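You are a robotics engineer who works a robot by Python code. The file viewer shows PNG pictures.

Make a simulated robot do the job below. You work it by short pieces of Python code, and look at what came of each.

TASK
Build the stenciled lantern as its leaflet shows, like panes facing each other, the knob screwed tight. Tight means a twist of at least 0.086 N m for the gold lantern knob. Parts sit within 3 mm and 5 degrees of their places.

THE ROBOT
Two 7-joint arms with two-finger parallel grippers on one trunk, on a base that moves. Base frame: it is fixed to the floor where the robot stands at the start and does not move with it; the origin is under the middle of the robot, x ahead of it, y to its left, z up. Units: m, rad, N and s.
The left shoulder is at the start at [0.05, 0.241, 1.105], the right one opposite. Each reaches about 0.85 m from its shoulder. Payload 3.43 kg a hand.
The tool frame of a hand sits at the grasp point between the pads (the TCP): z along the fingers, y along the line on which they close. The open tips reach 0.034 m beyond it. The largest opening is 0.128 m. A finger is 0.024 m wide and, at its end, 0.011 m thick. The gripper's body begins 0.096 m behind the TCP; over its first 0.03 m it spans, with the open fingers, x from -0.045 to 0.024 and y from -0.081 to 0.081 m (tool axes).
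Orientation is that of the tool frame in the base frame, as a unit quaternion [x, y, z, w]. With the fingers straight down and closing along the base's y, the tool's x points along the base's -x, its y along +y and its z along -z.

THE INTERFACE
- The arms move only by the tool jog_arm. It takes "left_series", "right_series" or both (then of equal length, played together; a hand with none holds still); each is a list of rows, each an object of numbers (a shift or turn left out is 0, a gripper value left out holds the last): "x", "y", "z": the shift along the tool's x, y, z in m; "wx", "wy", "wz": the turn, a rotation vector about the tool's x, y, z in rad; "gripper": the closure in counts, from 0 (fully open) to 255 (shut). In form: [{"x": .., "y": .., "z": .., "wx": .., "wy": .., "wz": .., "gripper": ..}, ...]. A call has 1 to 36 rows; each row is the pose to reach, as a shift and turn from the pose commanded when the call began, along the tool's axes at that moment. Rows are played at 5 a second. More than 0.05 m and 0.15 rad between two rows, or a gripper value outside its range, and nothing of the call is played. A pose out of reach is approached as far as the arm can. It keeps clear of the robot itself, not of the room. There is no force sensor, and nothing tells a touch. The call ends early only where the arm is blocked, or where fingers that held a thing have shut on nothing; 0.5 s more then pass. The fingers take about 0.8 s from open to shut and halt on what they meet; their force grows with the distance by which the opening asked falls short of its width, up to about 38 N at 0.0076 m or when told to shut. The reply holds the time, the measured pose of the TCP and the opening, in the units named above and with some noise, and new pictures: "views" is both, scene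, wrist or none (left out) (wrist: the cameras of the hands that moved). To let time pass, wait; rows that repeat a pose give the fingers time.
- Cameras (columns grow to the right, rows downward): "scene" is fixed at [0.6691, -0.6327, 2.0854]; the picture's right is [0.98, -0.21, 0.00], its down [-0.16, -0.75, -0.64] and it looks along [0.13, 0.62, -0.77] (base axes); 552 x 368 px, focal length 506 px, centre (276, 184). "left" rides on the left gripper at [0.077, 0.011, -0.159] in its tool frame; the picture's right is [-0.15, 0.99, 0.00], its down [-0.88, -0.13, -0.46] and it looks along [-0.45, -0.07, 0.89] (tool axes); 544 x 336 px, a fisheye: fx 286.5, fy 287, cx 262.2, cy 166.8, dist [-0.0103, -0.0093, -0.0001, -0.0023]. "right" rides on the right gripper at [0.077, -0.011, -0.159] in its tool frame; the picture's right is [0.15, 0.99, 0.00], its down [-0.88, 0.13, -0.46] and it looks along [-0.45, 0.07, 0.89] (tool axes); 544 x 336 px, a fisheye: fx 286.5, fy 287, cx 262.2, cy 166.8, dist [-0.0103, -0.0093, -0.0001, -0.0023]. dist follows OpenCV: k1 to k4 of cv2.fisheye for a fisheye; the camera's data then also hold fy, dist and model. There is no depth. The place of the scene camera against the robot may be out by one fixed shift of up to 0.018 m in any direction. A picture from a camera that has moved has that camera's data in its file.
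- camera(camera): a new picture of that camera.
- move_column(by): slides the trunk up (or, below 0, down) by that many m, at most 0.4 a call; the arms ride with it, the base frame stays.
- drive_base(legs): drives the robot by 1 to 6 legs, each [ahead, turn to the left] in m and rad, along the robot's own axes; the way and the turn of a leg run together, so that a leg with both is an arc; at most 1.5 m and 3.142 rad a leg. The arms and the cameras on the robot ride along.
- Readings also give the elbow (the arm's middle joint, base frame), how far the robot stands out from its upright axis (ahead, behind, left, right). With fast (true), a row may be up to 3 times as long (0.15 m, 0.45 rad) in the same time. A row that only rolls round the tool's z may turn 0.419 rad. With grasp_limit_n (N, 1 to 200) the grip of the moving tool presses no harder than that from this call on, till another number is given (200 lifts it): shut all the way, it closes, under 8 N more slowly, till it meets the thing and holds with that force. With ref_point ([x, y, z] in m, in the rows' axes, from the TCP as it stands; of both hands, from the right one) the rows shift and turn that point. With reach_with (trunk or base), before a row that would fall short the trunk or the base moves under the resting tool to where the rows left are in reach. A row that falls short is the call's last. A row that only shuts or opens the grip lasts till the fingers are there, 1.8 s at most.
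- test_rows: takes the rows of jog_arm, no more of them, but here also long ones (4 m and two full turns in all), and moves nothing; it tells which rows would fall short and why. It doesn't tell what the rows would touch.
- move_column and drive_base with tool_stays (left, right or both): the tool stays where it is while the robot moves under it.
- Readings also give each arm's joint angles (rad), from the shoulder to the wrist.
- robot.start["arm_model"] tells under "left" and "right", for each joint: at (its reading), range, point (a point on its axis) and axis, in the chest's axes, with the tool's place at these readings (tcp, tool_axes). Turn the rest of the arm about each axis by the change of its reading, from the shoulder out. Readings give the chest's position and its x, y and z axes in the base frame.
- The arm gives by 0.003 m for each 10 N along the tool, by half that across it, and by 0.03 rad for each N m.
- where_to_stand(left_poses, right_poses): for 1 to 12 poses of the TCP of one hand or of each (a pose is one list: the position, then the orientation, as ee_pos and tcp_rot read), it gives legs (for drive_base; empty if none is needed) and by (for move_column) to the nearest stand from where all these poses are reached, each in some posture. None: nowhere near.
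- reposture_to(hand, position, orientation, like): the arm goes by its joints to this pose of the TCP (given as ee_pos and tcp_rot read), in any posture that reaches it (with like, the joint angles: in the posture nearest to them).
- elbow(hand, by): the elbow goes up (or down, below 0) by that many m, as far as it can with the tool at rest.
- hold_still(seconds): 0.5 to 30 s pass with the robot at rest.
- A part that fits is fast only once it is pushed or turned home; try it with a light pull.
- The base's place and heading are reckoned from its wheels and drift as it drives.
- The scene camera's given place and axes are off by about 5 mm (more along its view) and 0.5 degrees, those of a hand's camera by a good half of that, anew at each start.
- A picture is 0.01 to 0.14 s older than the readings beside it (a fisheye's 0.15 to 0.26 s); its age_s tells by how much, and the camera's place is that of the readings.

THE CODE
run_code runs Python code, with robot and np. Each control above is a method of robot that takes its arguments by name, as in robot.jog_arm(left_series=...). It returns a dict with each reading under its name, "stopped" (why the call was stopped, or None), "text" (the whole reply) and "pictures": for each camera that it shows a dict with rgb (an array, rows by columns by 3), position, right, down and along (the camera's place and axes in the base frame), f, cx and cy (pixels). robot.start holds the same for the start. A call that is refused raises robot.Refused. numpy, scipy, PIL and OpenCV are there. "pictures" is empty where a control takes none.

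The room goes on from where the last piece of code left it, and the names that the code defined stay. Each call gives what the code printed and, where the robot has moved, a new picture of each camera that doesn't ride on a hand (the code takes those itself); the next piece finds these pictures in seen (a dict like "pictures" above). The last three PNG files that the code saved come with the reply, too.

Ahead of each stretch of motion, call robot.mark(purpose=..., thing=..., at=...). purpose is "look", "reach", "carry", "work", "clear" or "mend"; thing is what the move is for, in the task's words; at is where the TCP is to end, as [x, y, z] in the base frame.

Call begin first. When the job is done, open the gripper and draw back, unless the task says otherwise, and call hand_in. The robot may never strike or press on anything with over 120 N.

Request:
begin()

```text
The code runs in /workdir/runs/start0.
t: 0.0
left_ee_pos: [0.4209, 0.4565, 1.0679]
left_tcp_rot: [-0.001, 1.0, 0.0, 0.0]
left_grip_width: 0.1279
left_joint angles: [-0.347, 2.131, 0.49, 1.51, 2.091, -1.677, 0.202]
left_elbow: [0.126, 0.4992, 1.262]
right_ee_pos: [0.372, -0.0249, 1.0347]
right_tcp_rot: [0.0, 1.0, 0.0, 0.0]
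right_grip_width: 0.1279
right_joint angles: [1.67, 0.237, -1.141, 1.751, -1.381, 1.995, -1.567]
right_elbow: [0.3533, -0.2978, 1.1443]
trunk travel left (down, up): [-0.276, 0.125]
robot x, y, heading: [0.003, 0.0023, 0.0]
stands out: [0.465, 0.28, 0.566, 0.357]
chest position: [-0.0001, 0.0012, 1.1051]
chest axes: [[1.0, 0.0, 0.0], [0.0, 1.0, 0.0], [0.0, 0.0, 1.0]]
at 0 s; pictures: scene
```

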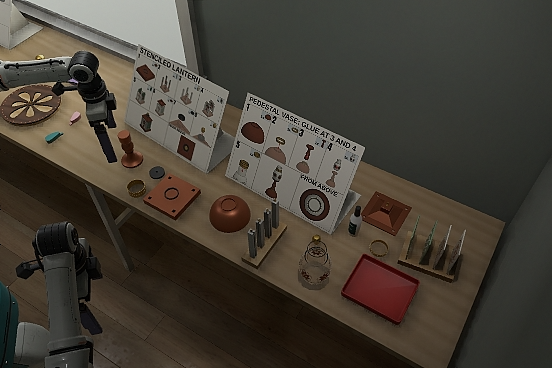

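```python
import cv2, json
from PIL import Image
print(robot.start.keys())
print(robot.start['arm_model'])
p=robot.start['pictures']['scene']
print({k:v for k,v in p.items() if k!='rgb'})
im=Image.fromarray(p['rgb'])
im.resize((552*3,368*3),Image.LANCZOS).save('s0.png')
for c in ['left','right']:
    r=robot.camera(camera=c)
    q=r['pictures'][c]
    print({k:v for k,v in q.items() if k!='rgb'})
    Image.fromarray(q['rgb']).resize((1088,672),Image.LANCZOS).save(c+'0.png')
```

```text
dict_keys(['stopped', 'text', 't', 'left_ee_pos', 'left_tcp_rot', 'left_grip_width', 'left_joint angles', 'left_elbow', 'right_ee_pos', 'right_tcp_rot', 'right_grip_width', 'right_joint angles', 'right_elbow', 'trunk travel left (down, up)', 'robot x, y, heading', 'stands out', 'chest position', 'chest axes', 'pictures', 'arm_model'])
{'left': {'at': [-0.34645, 2.13157, 0.49061, 1.50971, 2.09143, -1.67674, 0.20211], 'range': [[-1.15192, 2.96706], [-0.40143, 2.56563], [-2.56563, 2.56563], [0.03491, 2.51327], [-2.86234, 2.86234], [-2.00713, 2.00713], [-3.00197, 3.00197]], 'point': [[0.05, 0.1768, 0.0], [0.05, 0.2412, 0.0], [0.0668, 0.3199, 0.0465], [0.1253, 0.4986, 0.1566], [0.2213, 0.4968, 0.1767], [0.42, 0.4563, 0.1983], [0.4201, 0.4563, 0.1433]], 'axis': [[0.0, -1.0, 0.0], [0.9406, 0.0, -0.3396], [-0.1806, -0.8468, -0.5003], [0.1894, 0.4692, -0.8625], [-0.9744, 0.1985, -0.106], [-0.1996, -0.9799, -0.0002], [-0.0004, -0.0002, 1.0]], 'slides': [False, False, False, False, False, False, False], 'tcp': [0.4201, 0.4563, -0.0377], 'tool_axes': [[-1.0, -0.0011, -0.0004], [-0.0011, 1.0, 0.0002], [0.0004, 0.0002, -1.0]]}, 'right': {'at': [1.67045, 0.23824, -1.14145, 1.75057, -1.38003, 1.99474, -1.56696], 'range': [[-1.15192, 2.96706], [-0.40143, 2.56563], [-2.56563, 2.56563], [0.03491, 2.51327],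 [-2.86234, 2.86234], [-2.00713, 2.00713], [-3.00197, 3.00197]], 'point': [[0.05, -0.1767, 0.0], [0.05, -0.2411, 0.0], [0.1399, -0.2631, 0.009], [0.3532, -0.2966, 0.0387], [0.3725, -0.2106, 0.0816], [0.3717, -0.0246, 0.1655], [0.3717, -0.0246, 0.1105]], 'axis': [[0.0, -1.0, 0.0], [0.0995, 0.0, -0.995], [0.9669, -0.2359, 0.0967], [-0.1882, -0.4046, 0.8949], [-0.0037, 0.9115, 0.4113], [-1.0, -0.004, -0.0002], [0.0002, -0.0001, -1.0]], 'slides': [False, False, False, False, False, False, False], 'tcp': [0.3718, -0.0247, -0.0705], 'tool_axes': [[-1.0, -0.0001, -0.0002], [-0.0001, 1.0, -0.0001], [0.0002, -0.0001, -1.0]]}}
{'position': array([ 0.6691, -0.6327,  2.0854]), 'right': array([ 0.9787, -0.2052,  0.    ]), 'down': array([-0.158 , -0.7536, -0.638 ]), 'along': array([ 0.1309,  0.6244, -0.77  ]), 'f': 505.5, 'cx': 276.0, 'cy': 184.0, 'age_s': 0.112}
{'position': array([0.344 , 0.4676, 1.2267]), 'right': array([1.442e-01, 9.896e-01, 7.000e-04]), 'down': array([ 0.8801, -0.1286,  0.4569]), 'along': array([ 0.4522, -0.0653, -0.8895]), 'f': 286.5, 'cx': 262.2, 'cy': 166.8, 'fy': 287.0, 'dist': array([-0.0103, -0.0093, -0.0001, -0.0023]), 'model': 'fisheye', 'age_s': 0.242}
{'position': array([ 0.2947, -0.036 ,  1.1947]), 'right': array([-1.478e-01,  9.890e-01,  5.000e-04]), 'down': array([0.8799, 0.1312, 0.4567]), 'along': array([ 0.4516,  0.0679, -0.8896]), 'f': 286.5, 'cx': 262.2, 'cy': 166.8, 'fy': 287.0, 'dist': array([-0.0103, -0.0093, -0.0001, -0.0023]), 'model': 'fisheye', 'age_s': 0.203}
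at 0 s; pictures: s0.png, left0.png, right0.png
```

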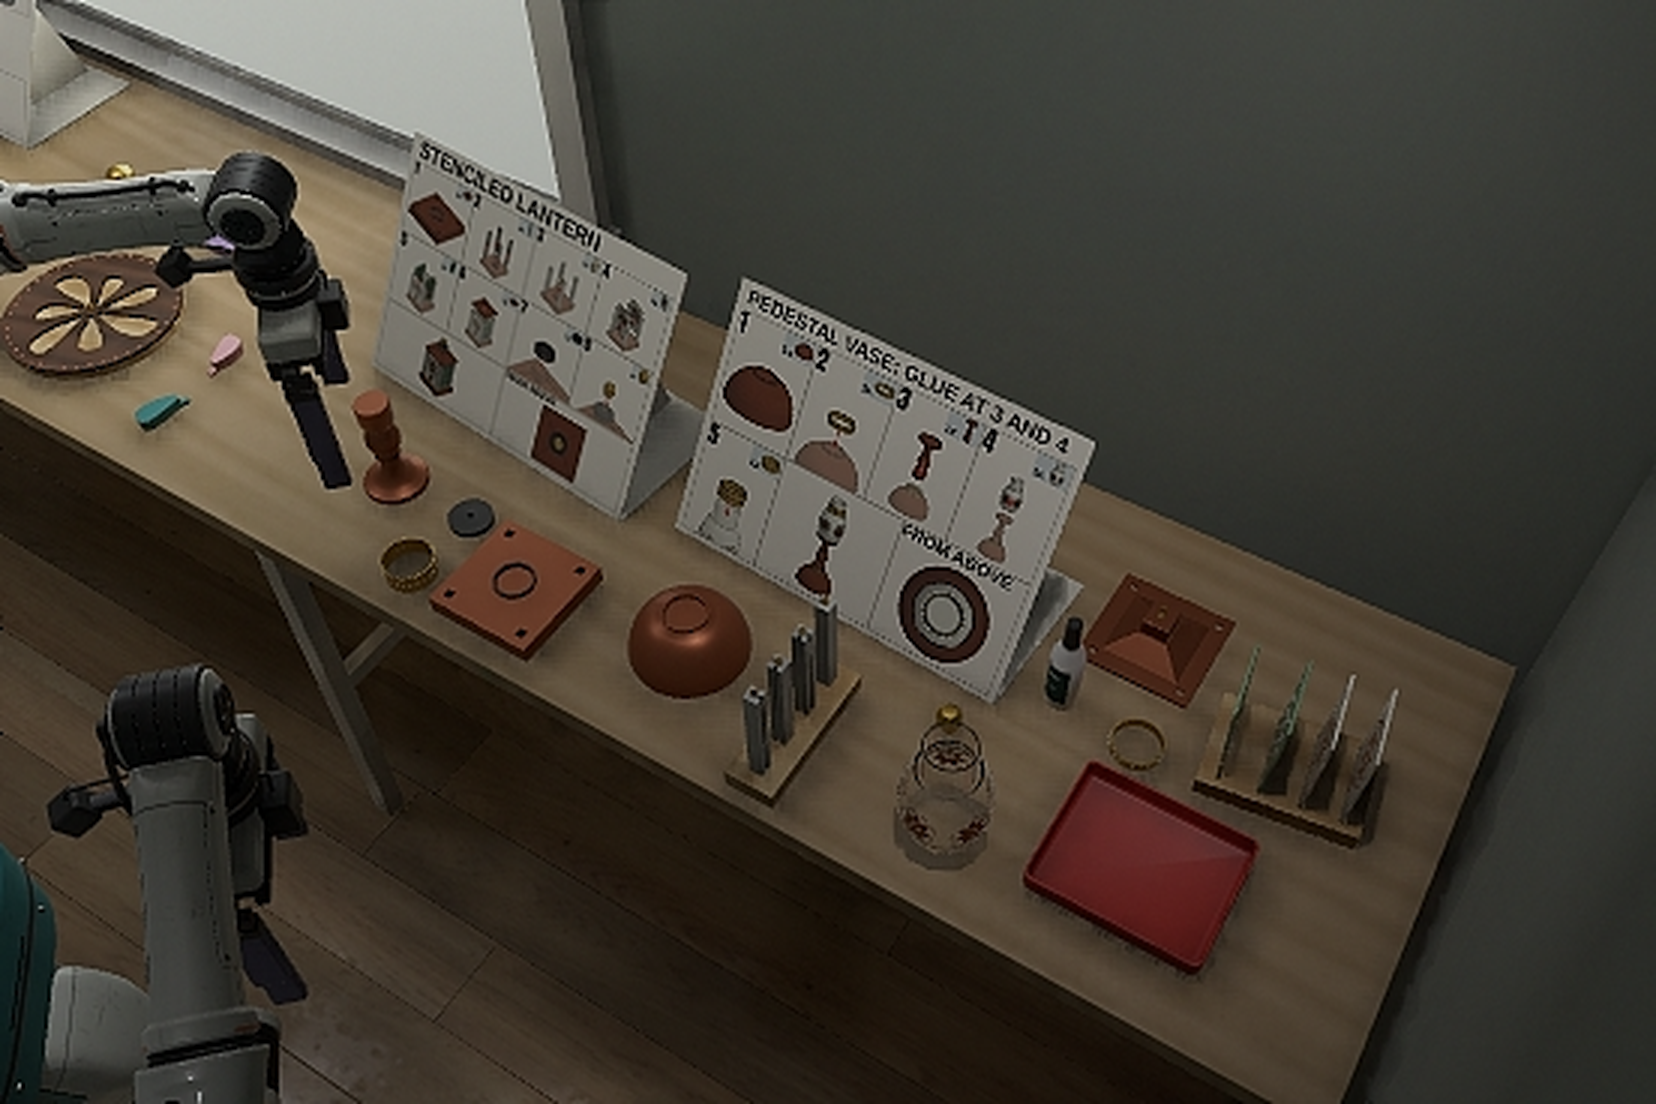

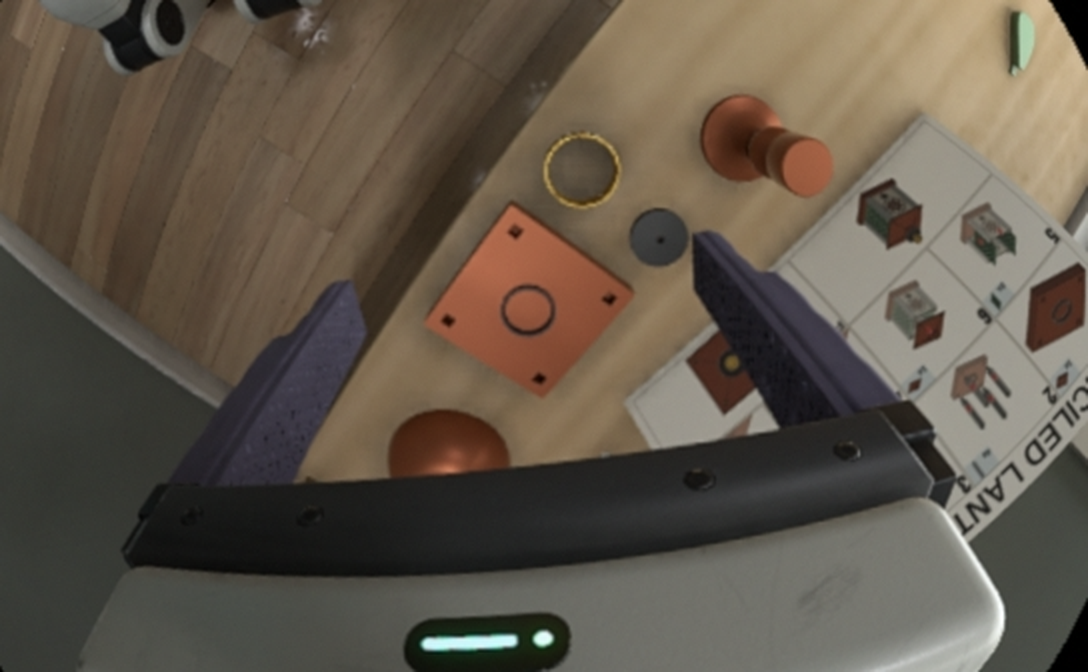

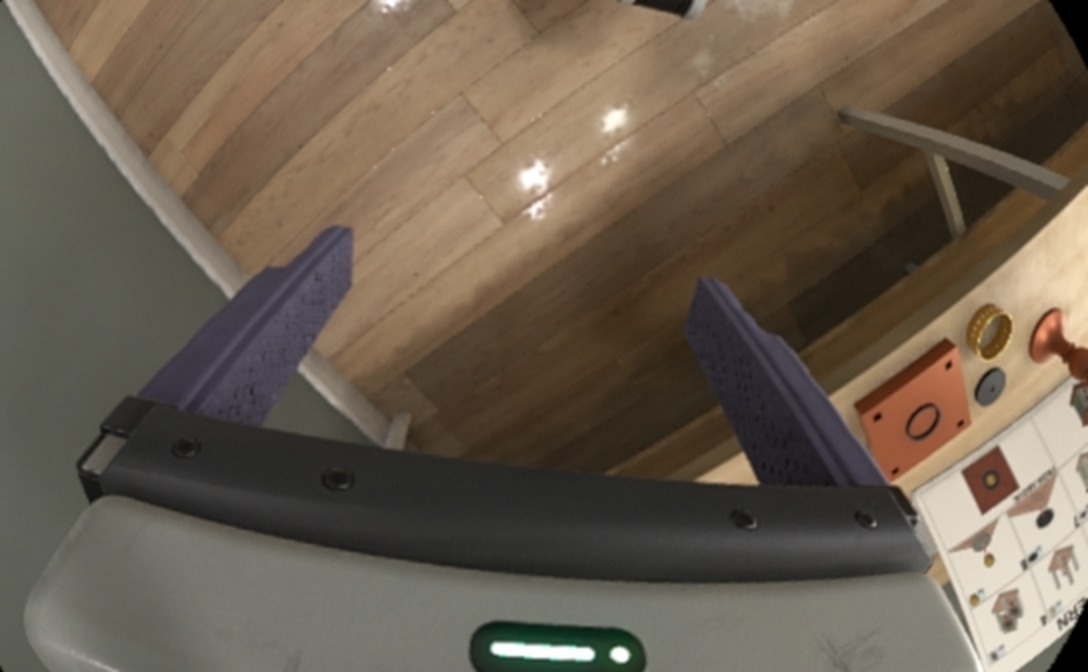

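```python
from scipy.spatial.transform import Rotation as R
def grab(c,n=8):
    ps=[robot.camera(camera=c)['pictures'][c] for i in range(n)]
    q=dict(ps[-1]); q['rgb']=np.mean([x['rgb'].astype(float) for x in ps],0)
    for k in ['position','right','down','along']: q[k]=np.mean([x[k] for x in ps],0)
    return q
def crop(q,box,s,name,gain=1.0,rot=0):
    a=np.clip(q['rgb']*gain,0,255).astype(np.uint8)
    im=Image.fromarray(a).crop(box)
    im=im.resize((int(im.width*s),int(im.height*s)),Image.BICUBIC)
    if rot: im=im.rotate(rot,expand=True,resample=Image.BICUBIC)
    im.save(name)
def ray(q,u,v):
    if q.get('model')=='fisheye':
        K=np.array([[q['f'],0,q['cx']],[0,q['fy'],q['cy']],[0,0,1.]])
        x,y=cv2.fisheye.undistortPoints(np.array([[[u,v]]],float),K,np.array(q['dist'],float))[0,0]
    else:
        x=(u-q['cx'])/q['f'];y=(v-q['cy'])/q['f']
    d=x*q['right']+y*q['down']+q['along']
    return np.array(q['position']),d/np.linalg.norm(d)
def proj(q,P):
    P=np.atleast_2d(P)-q['position']
    X=np.stack([P@q['right'],P@q['down'],P@q['along']],1)
    if q.get('model')=='fisheye':
        r=np.hypot(X[:,0],X[:,1]);th=np.arctan2(r,X[:,2]);k=q['dist']
        td=th*(1+k[0]*th**2+k[1]*th**4+k[2]*th**6+k[3]*th**8)
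        s=td/np.maximum(r,1e-9)
        return np.stack([q['f']*X[:,0]*s+q['cx'],q['fy']*X[:,1]*s+q['cy']],1)
    return np.stack([q['f']*X[:,0]/X[:,2]+q['cx'],q['f']*X[:,1]/X[:,2]+q['cy']],1)
def onz(q,u,v,z):
    o,d=ray(q,u,v);return o+d*(z-o[2])/d[2]
def tri(obs):
    A=np.zeros((3,3));b=np.zeros(3)
    rs=[ray(*o) for o in obs]
    for o,d in rs:
        M=np.eye(3)-np.outer(d,d);A+=M;b+=M@o
    P=np.linalg.solve(A,b)
    return P,[float(np.linalg.norm(np.cross(P-o,d))) for o,d in rs]
np.set_printoptions(precision=4,suppress=True)
S0=grab('scene',16);L0=grab('left',12);R0=grab('right',12)
print(robot.camera(camera='scene')['text'])
crop(S0,(115,35,245,180),8,'a.png',1.4)
crop(L0,(300,40,544,290),5,'b.png',1.2,rot=130)
crop(S0,(335,175,480,295),9,'c.png',1.6)
```

```text
taken
at 0 s; pictures: a.png, b.png, c.png
```

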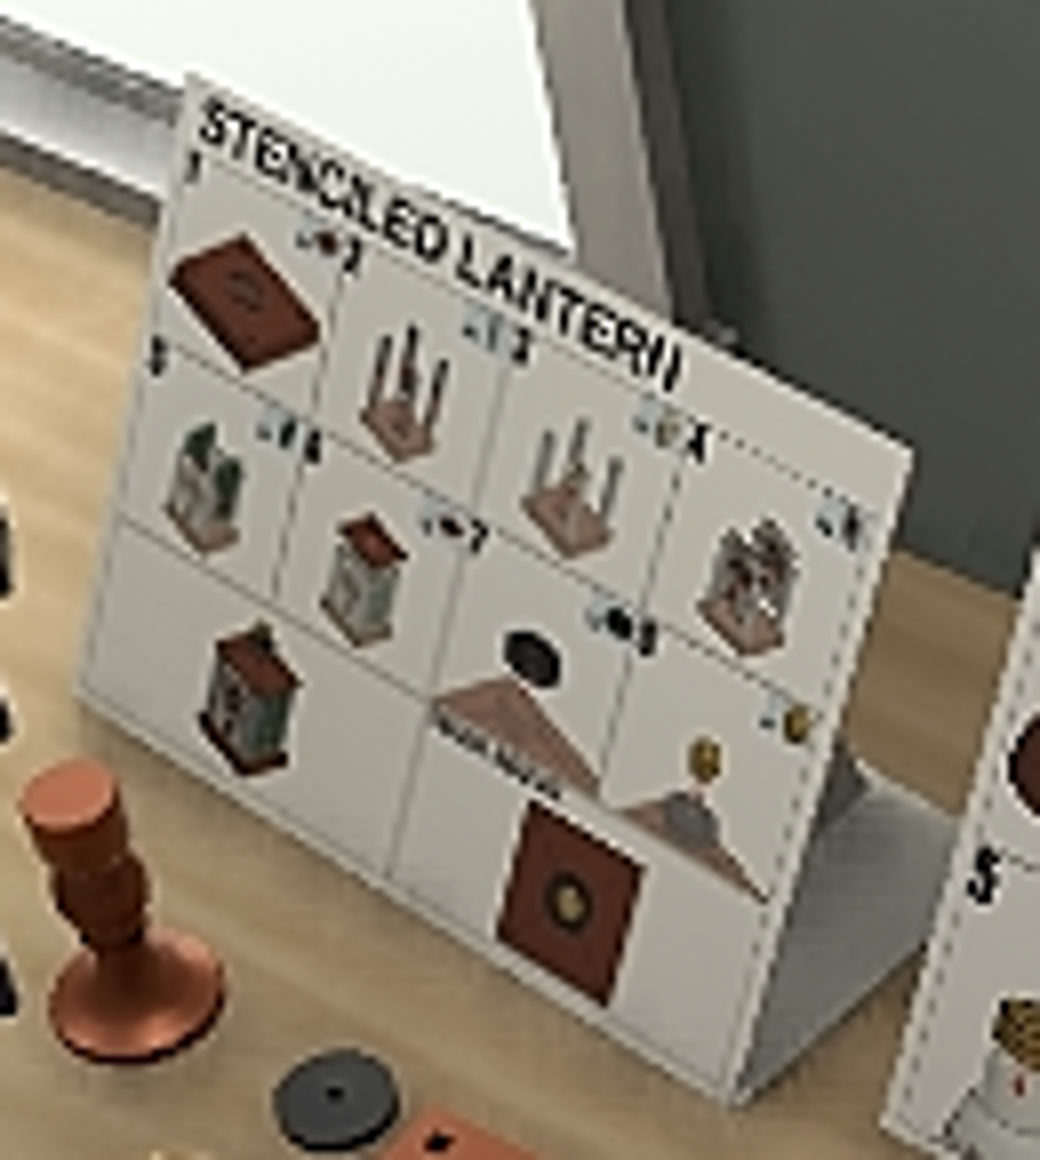

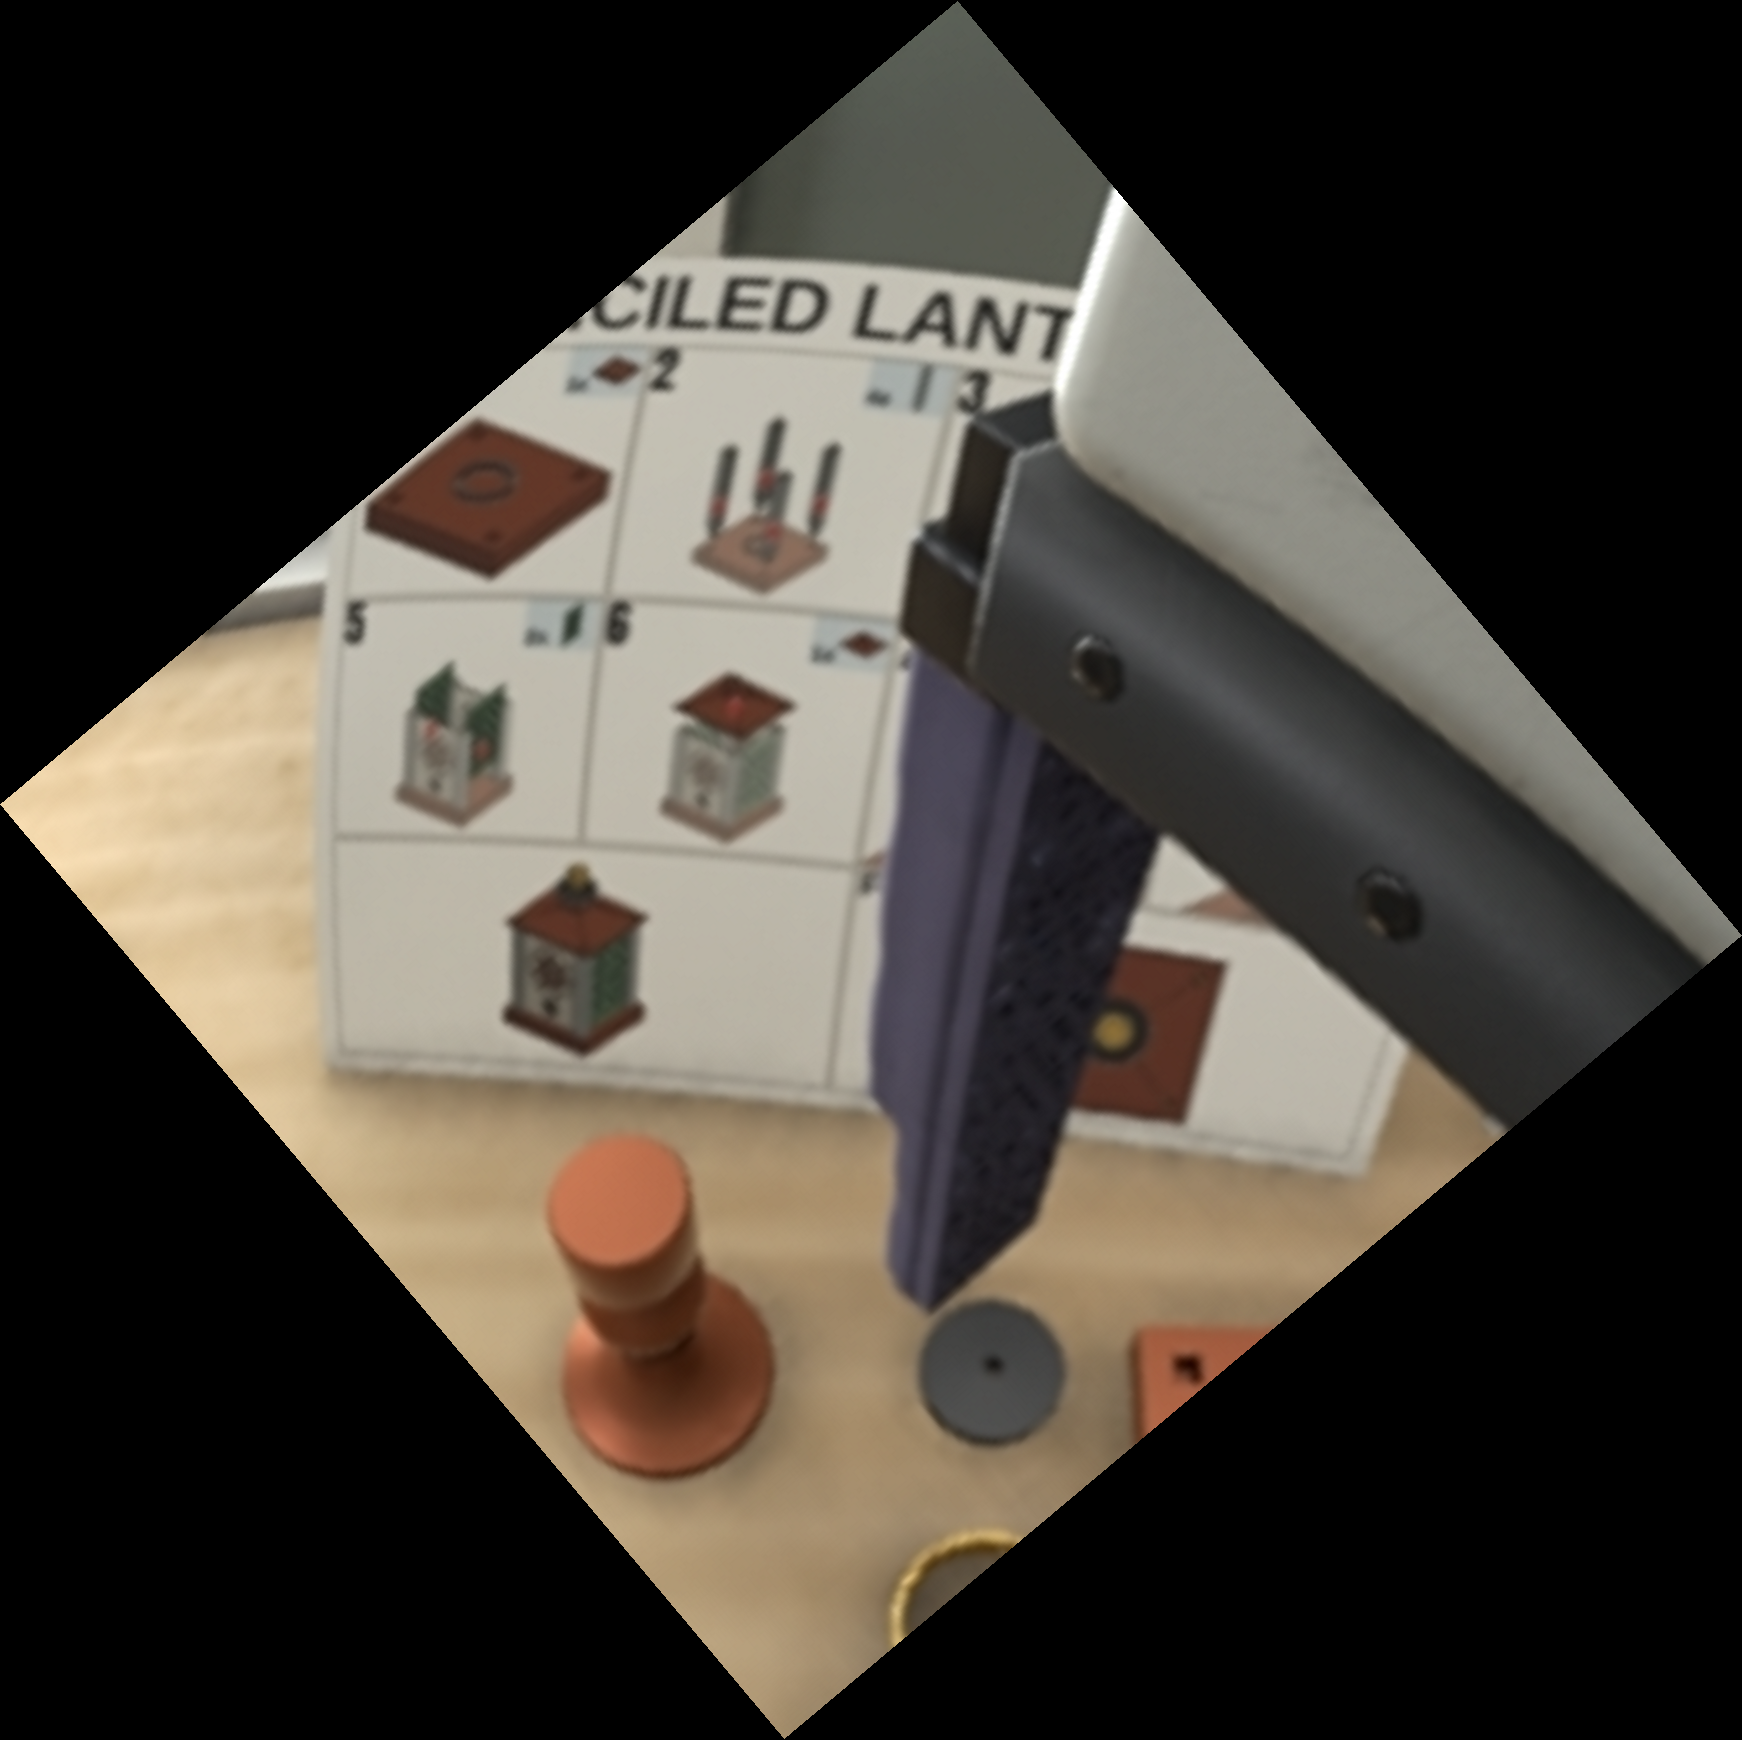

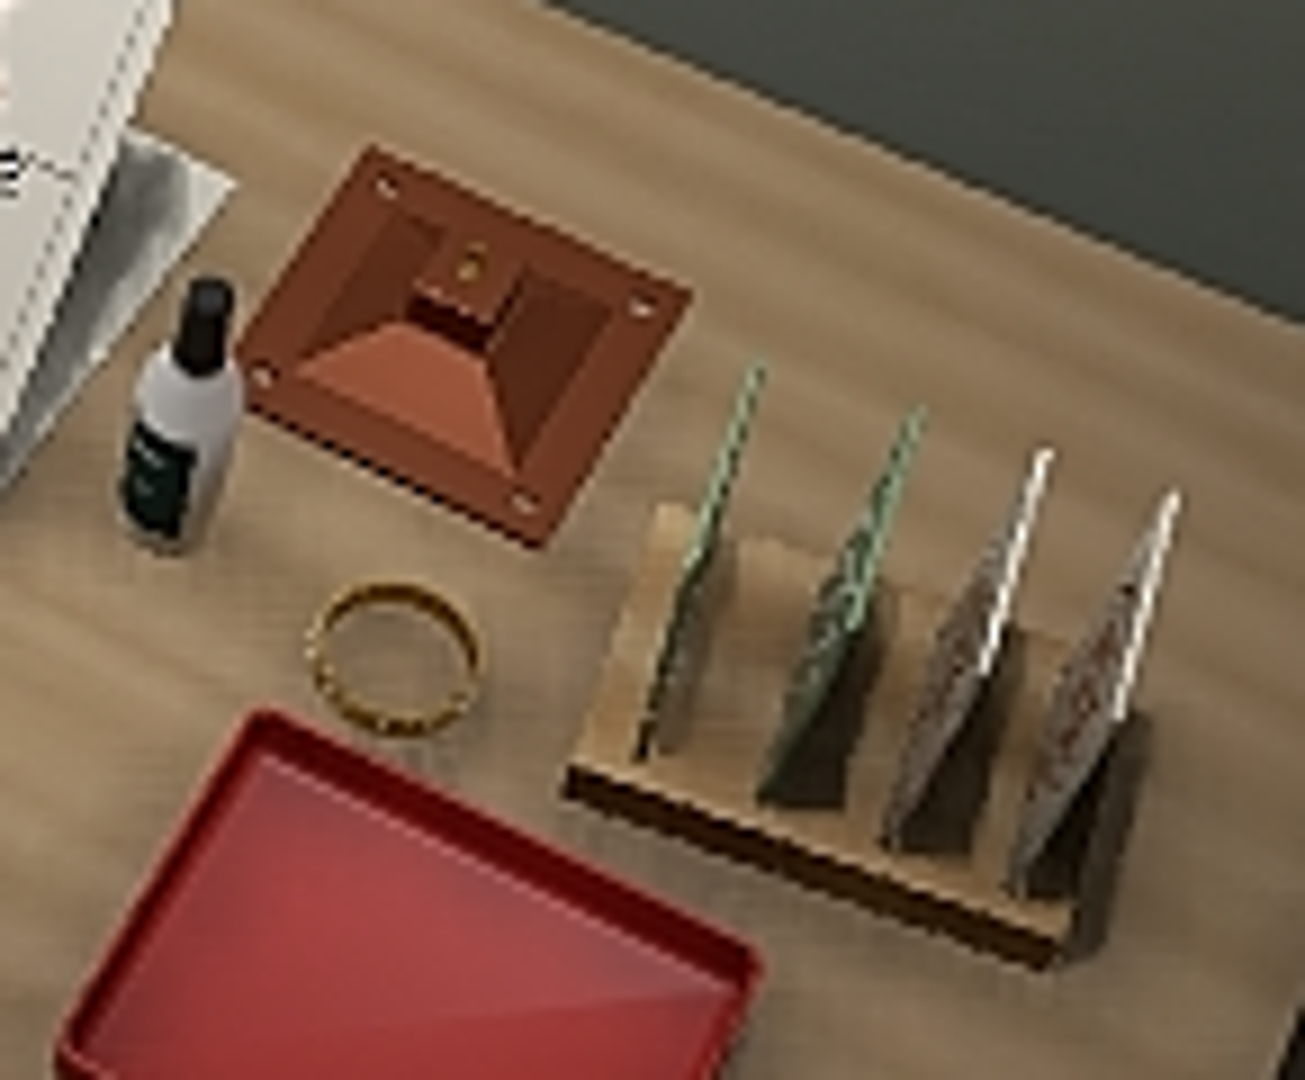

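```python
crop(S0,(230,185,350,300),10,'a.png',1.7)
crop(S0,(0,20,150,170),8,'b.png',1.5)
crop(R0,(420,140,544,336),6,'c.png',1.0,rot=145)
```

```text
at 0 s; pictures: a.png, b.png, c.png
```

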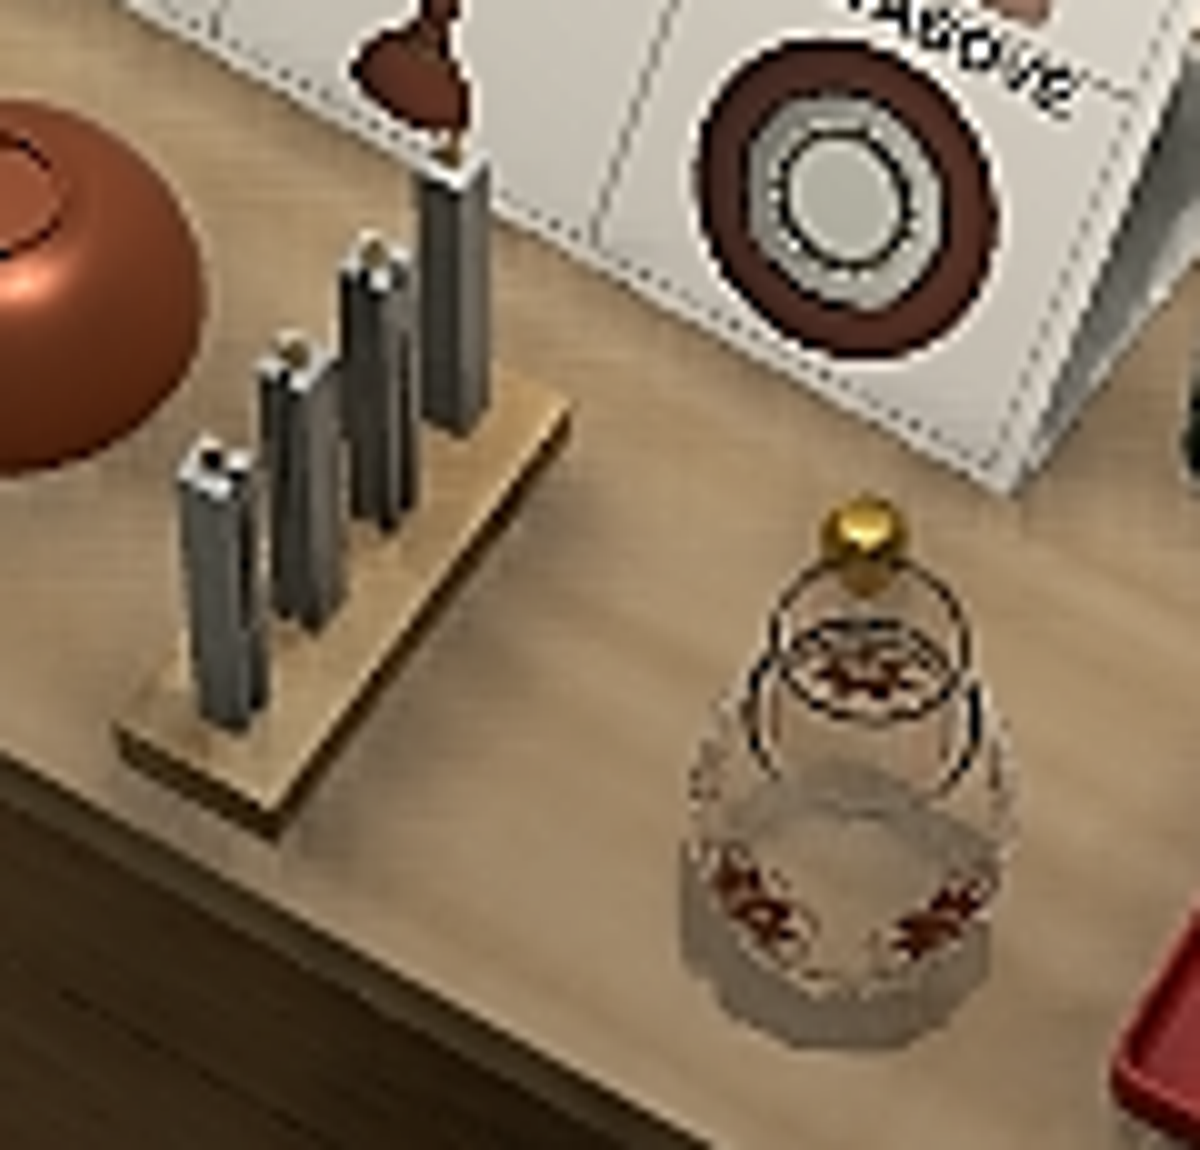

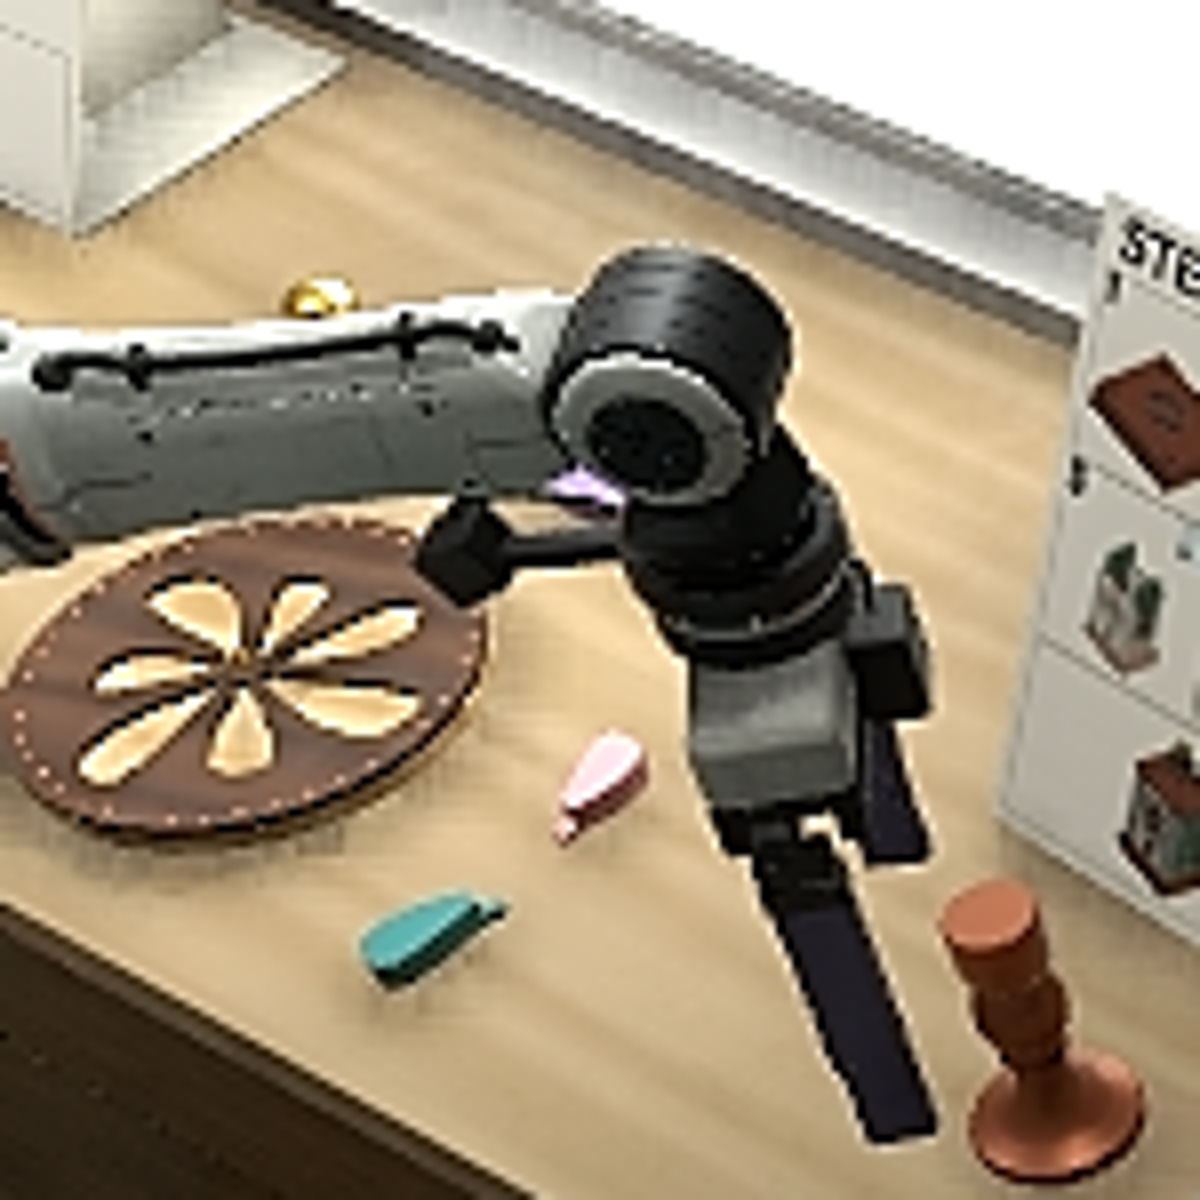

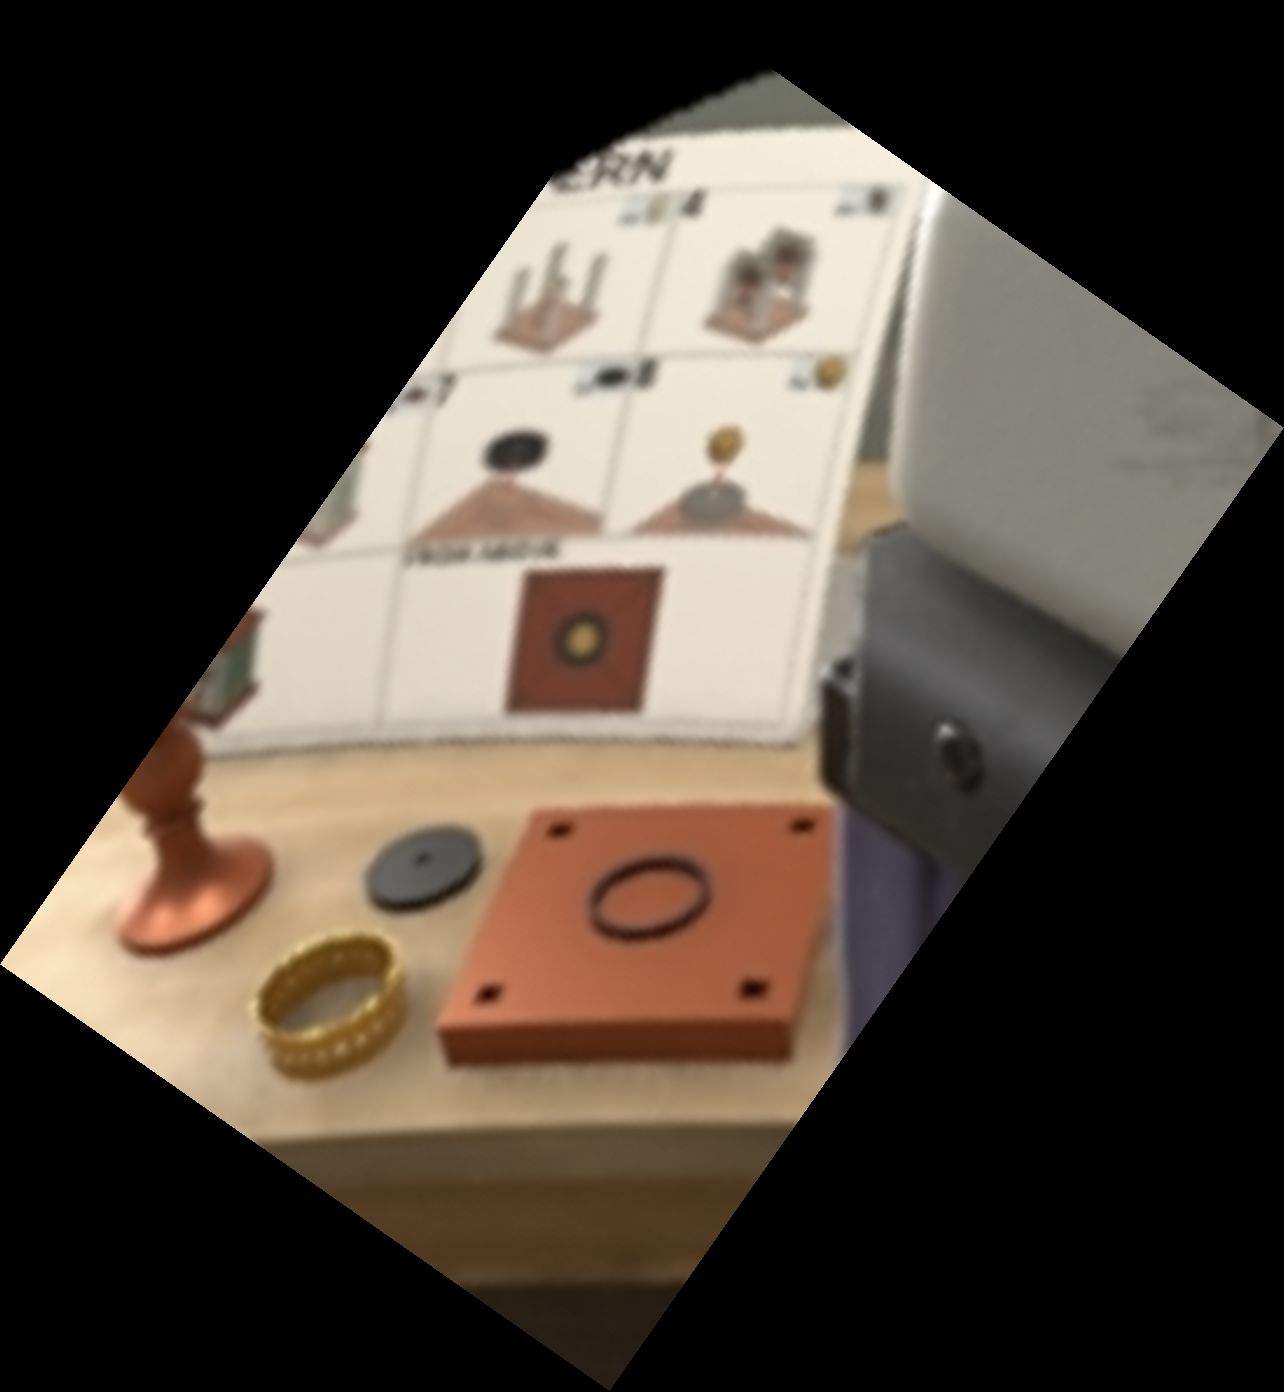

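```python
def px(u,v,s): return ((u+.5)/s-.5,(v+.5)/s-.5)
Lh=[(516,231),(609,298),(539,378),(448,320)]
Rh=[(949,362),(958,423),(894,470),(878,415)]
Sh=[(449,594),(510,533),(581,570),(521,633)]
for l,r,s in zip(Lh,Rh,Sh):
    print(tri([(L0,*px(*l,2)),(R0,*px(*r,2))]), tri([(L0,*px(*l,2)),(S0,*px(*s,3))]))
print('washer',tri([(L0,*px(660,240,2)),(R0,*px(990,387,2))]))
zt=0.76
for n,p in dict(edge1=(0,398),edge2=(1268,1103),corner=(1518,668),back=(690,315),right=(1340,1100),knob=(950,730),roof=(1160,640),rackA=(1195,790),rackB=(1355,845),postsA=(770,805),postsB=(862,685),vase=(942,830),leafA=(375,365),leafB=(622,520),leaf2A=(676,528),leaf2B=(993,703),gold2=(120,175),base=(515,590)).items():
    print(n,onz(S0,*px(*p,3),zt))
```

```text
(array([0.4744, 0.4415, 0.7807]), [0.00253562666664904, 0.002535626666649043]) (array([0.4739, 0.4423, 0.7936]), [0.0007409432805953105, 0.0007409432805953199])
(array([0.5468, 0.5112, 0.7792]), [0.0006659331367609792, 0.0006659331367610057]) (array([0.5432, 0.5115, 0.7958]), [0.003453063476455239, 0.003453063476455292])
(array([0.6165, 0.4412, 0.7804]), [0.0006495970252561298, 0.0006495970252558872]) (array([0.6144, 0.4441, 0.7923]), [0.0044717729721456545, 0.0044717729721457464])
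(array([0.5454, 0.3712, 0.7814]), [0.001622730386940749, 0.0016227303869406832]) (array([0.5446, 0.374 , 0.7917]), [0.0022463777066373527, 0.0022463777066373198])
washer (array([0.5045, 0.5621, 0.7625]), [0.0020966667042503643, 0.0020966667042503443])
edge1 [-0.0605  0.8973  0.76  ]
edge2 [ 1.1415 -0.2466  0.76  ]
corner [1.5818 0.135  0.76  ]
back [0.7997 0.874  0.76  ]
right [ 1.2041 -0.2571  0.76  ]
knob [0.9682 0.1836 0.76  ]
roof [1.2203 0.2487 0.76  ]
rackA [1.1909 0.0639 0.76  ]
rackB [ 1.3222 -0.0269  0.76  ]
postsA [0.7698 0.1346 0.76  ]
postsB [0.8914 0.2573 0.76  ]
vase [0.9307 0.0721 0.76  ]
leafA [0.3957 0.8622 0.76  ]
leafB [0.6704 0.5397 0.76  ]
leaf2A [0.7298 0.5148 0.76  ]
leaf2B [1.0209 0.2068 0.76  ]
gold2 [0.0459 1.3374 0.76  ]
base [0.5415 0.4614 0.76  ]
at 0 s; pictures: none, as the robot has not moved
```

```python
import time
th=np.radians(46.4);EA=np.array([np.cos(th),np.sin(th),0]);EB=np.array([-np.sin(th),np.cos(th),0]);EZ=np.array([0,0,1.])
def ab(P): P=np.array(P);return np.array([P@EA,P@EB,P[2]])
def W(a,b,z): return a*EA+b*EB+z*EZ
def ortho(q,c,ex,ey,w,h,res,gain=1.):
    us=(np.arange(int(w/res))+.5)*res-w/2;vs=(np.arange(int(h/res))+.5)*res-h/2
    U,V=np.meshgrid(us,vs)
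    P=c+U[...,None]*ex+V[...,None]*ey
    uv=proj(q,P.reshape(-1,3)).reshape(U.shape+(2,)).astype(np.float32)
    return np.clip(cv2.remap(q['rgb'].astype(np.float32),uv[...,0],uv[...,1],cv2.INTER_CUBIC)*gain,0,255).astype(np.uint8)
im=ortho(S0,W(0.7,-0.1,0.76),-EB,-EA,2.4,1.2,0.0015,1.5).copy()
for b in np.arange(-1.2,1.11,0.1):
    x=int((-(b+0.1)+1.2)/0.0015);cv2.line(im,(x,0),(x,12),(255,255,0),1);cv2.putText(im,'%.1f'%b,(x-14,26),0,0.4,(255,255,0))
for a in np.arange(0.2,1.3,0.1):
    y=int((-(a-0.7)+0.6)/0.0015);cv2.line(im,(0,y),(12,y),(255,255,0),1);cv2.putText(im,'%.1f'%a,(14,y+4),0,0.4,(255,255,0))
Image.fromarray(im).save('a.png')
print('leg foot',ab(onz(S0,*px(388,812,3),0)), ab(onz(R0,*px(842,117,2),0)))
print('other foot',ab(onz(R0,*px(403,415,2),0)))
print('wall',ab(onz(R0,*px(140,175,2),0)),ab(onz(R0,*px(350,385,2),0)),ab(onz(R0,*px(30,10,2),0)))
print('robot base edge',onz(R0,*px(690,15,2),0.05),onz(L0,*px(255,20,2),0.05))
print('table edge L',ab(onz(L0,*px(622,0,2),0.76)),ab(onz(L0,*px(365,355,2),0.76)))
crop(S0,(0,200,160,368),6,'b.png',2)
crop(R0,(130,0,400,240),4,'c.png',1.3)
```

```text
leg foot [0.6618 0.2983 0.    ] [0.6674 0.2939 0.    ]
other foot [ 0.653  -1.0079  0.    ]
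wall [-0.2696 -1.0931  0.    ] [ 0.5024 -1.0557  0.    ] [-0.9352 -1.0657  0.    ]
robot base edge [0.1332 0.268  0.05  ] [ 0.1219 -0.0762  0.05  ]
table edge L [0.6069 0.1619 0.76  ] [ 0.6024 -0.2291  0.76  ]
at 0 s; pictures: a.png, b.png, c.png
```

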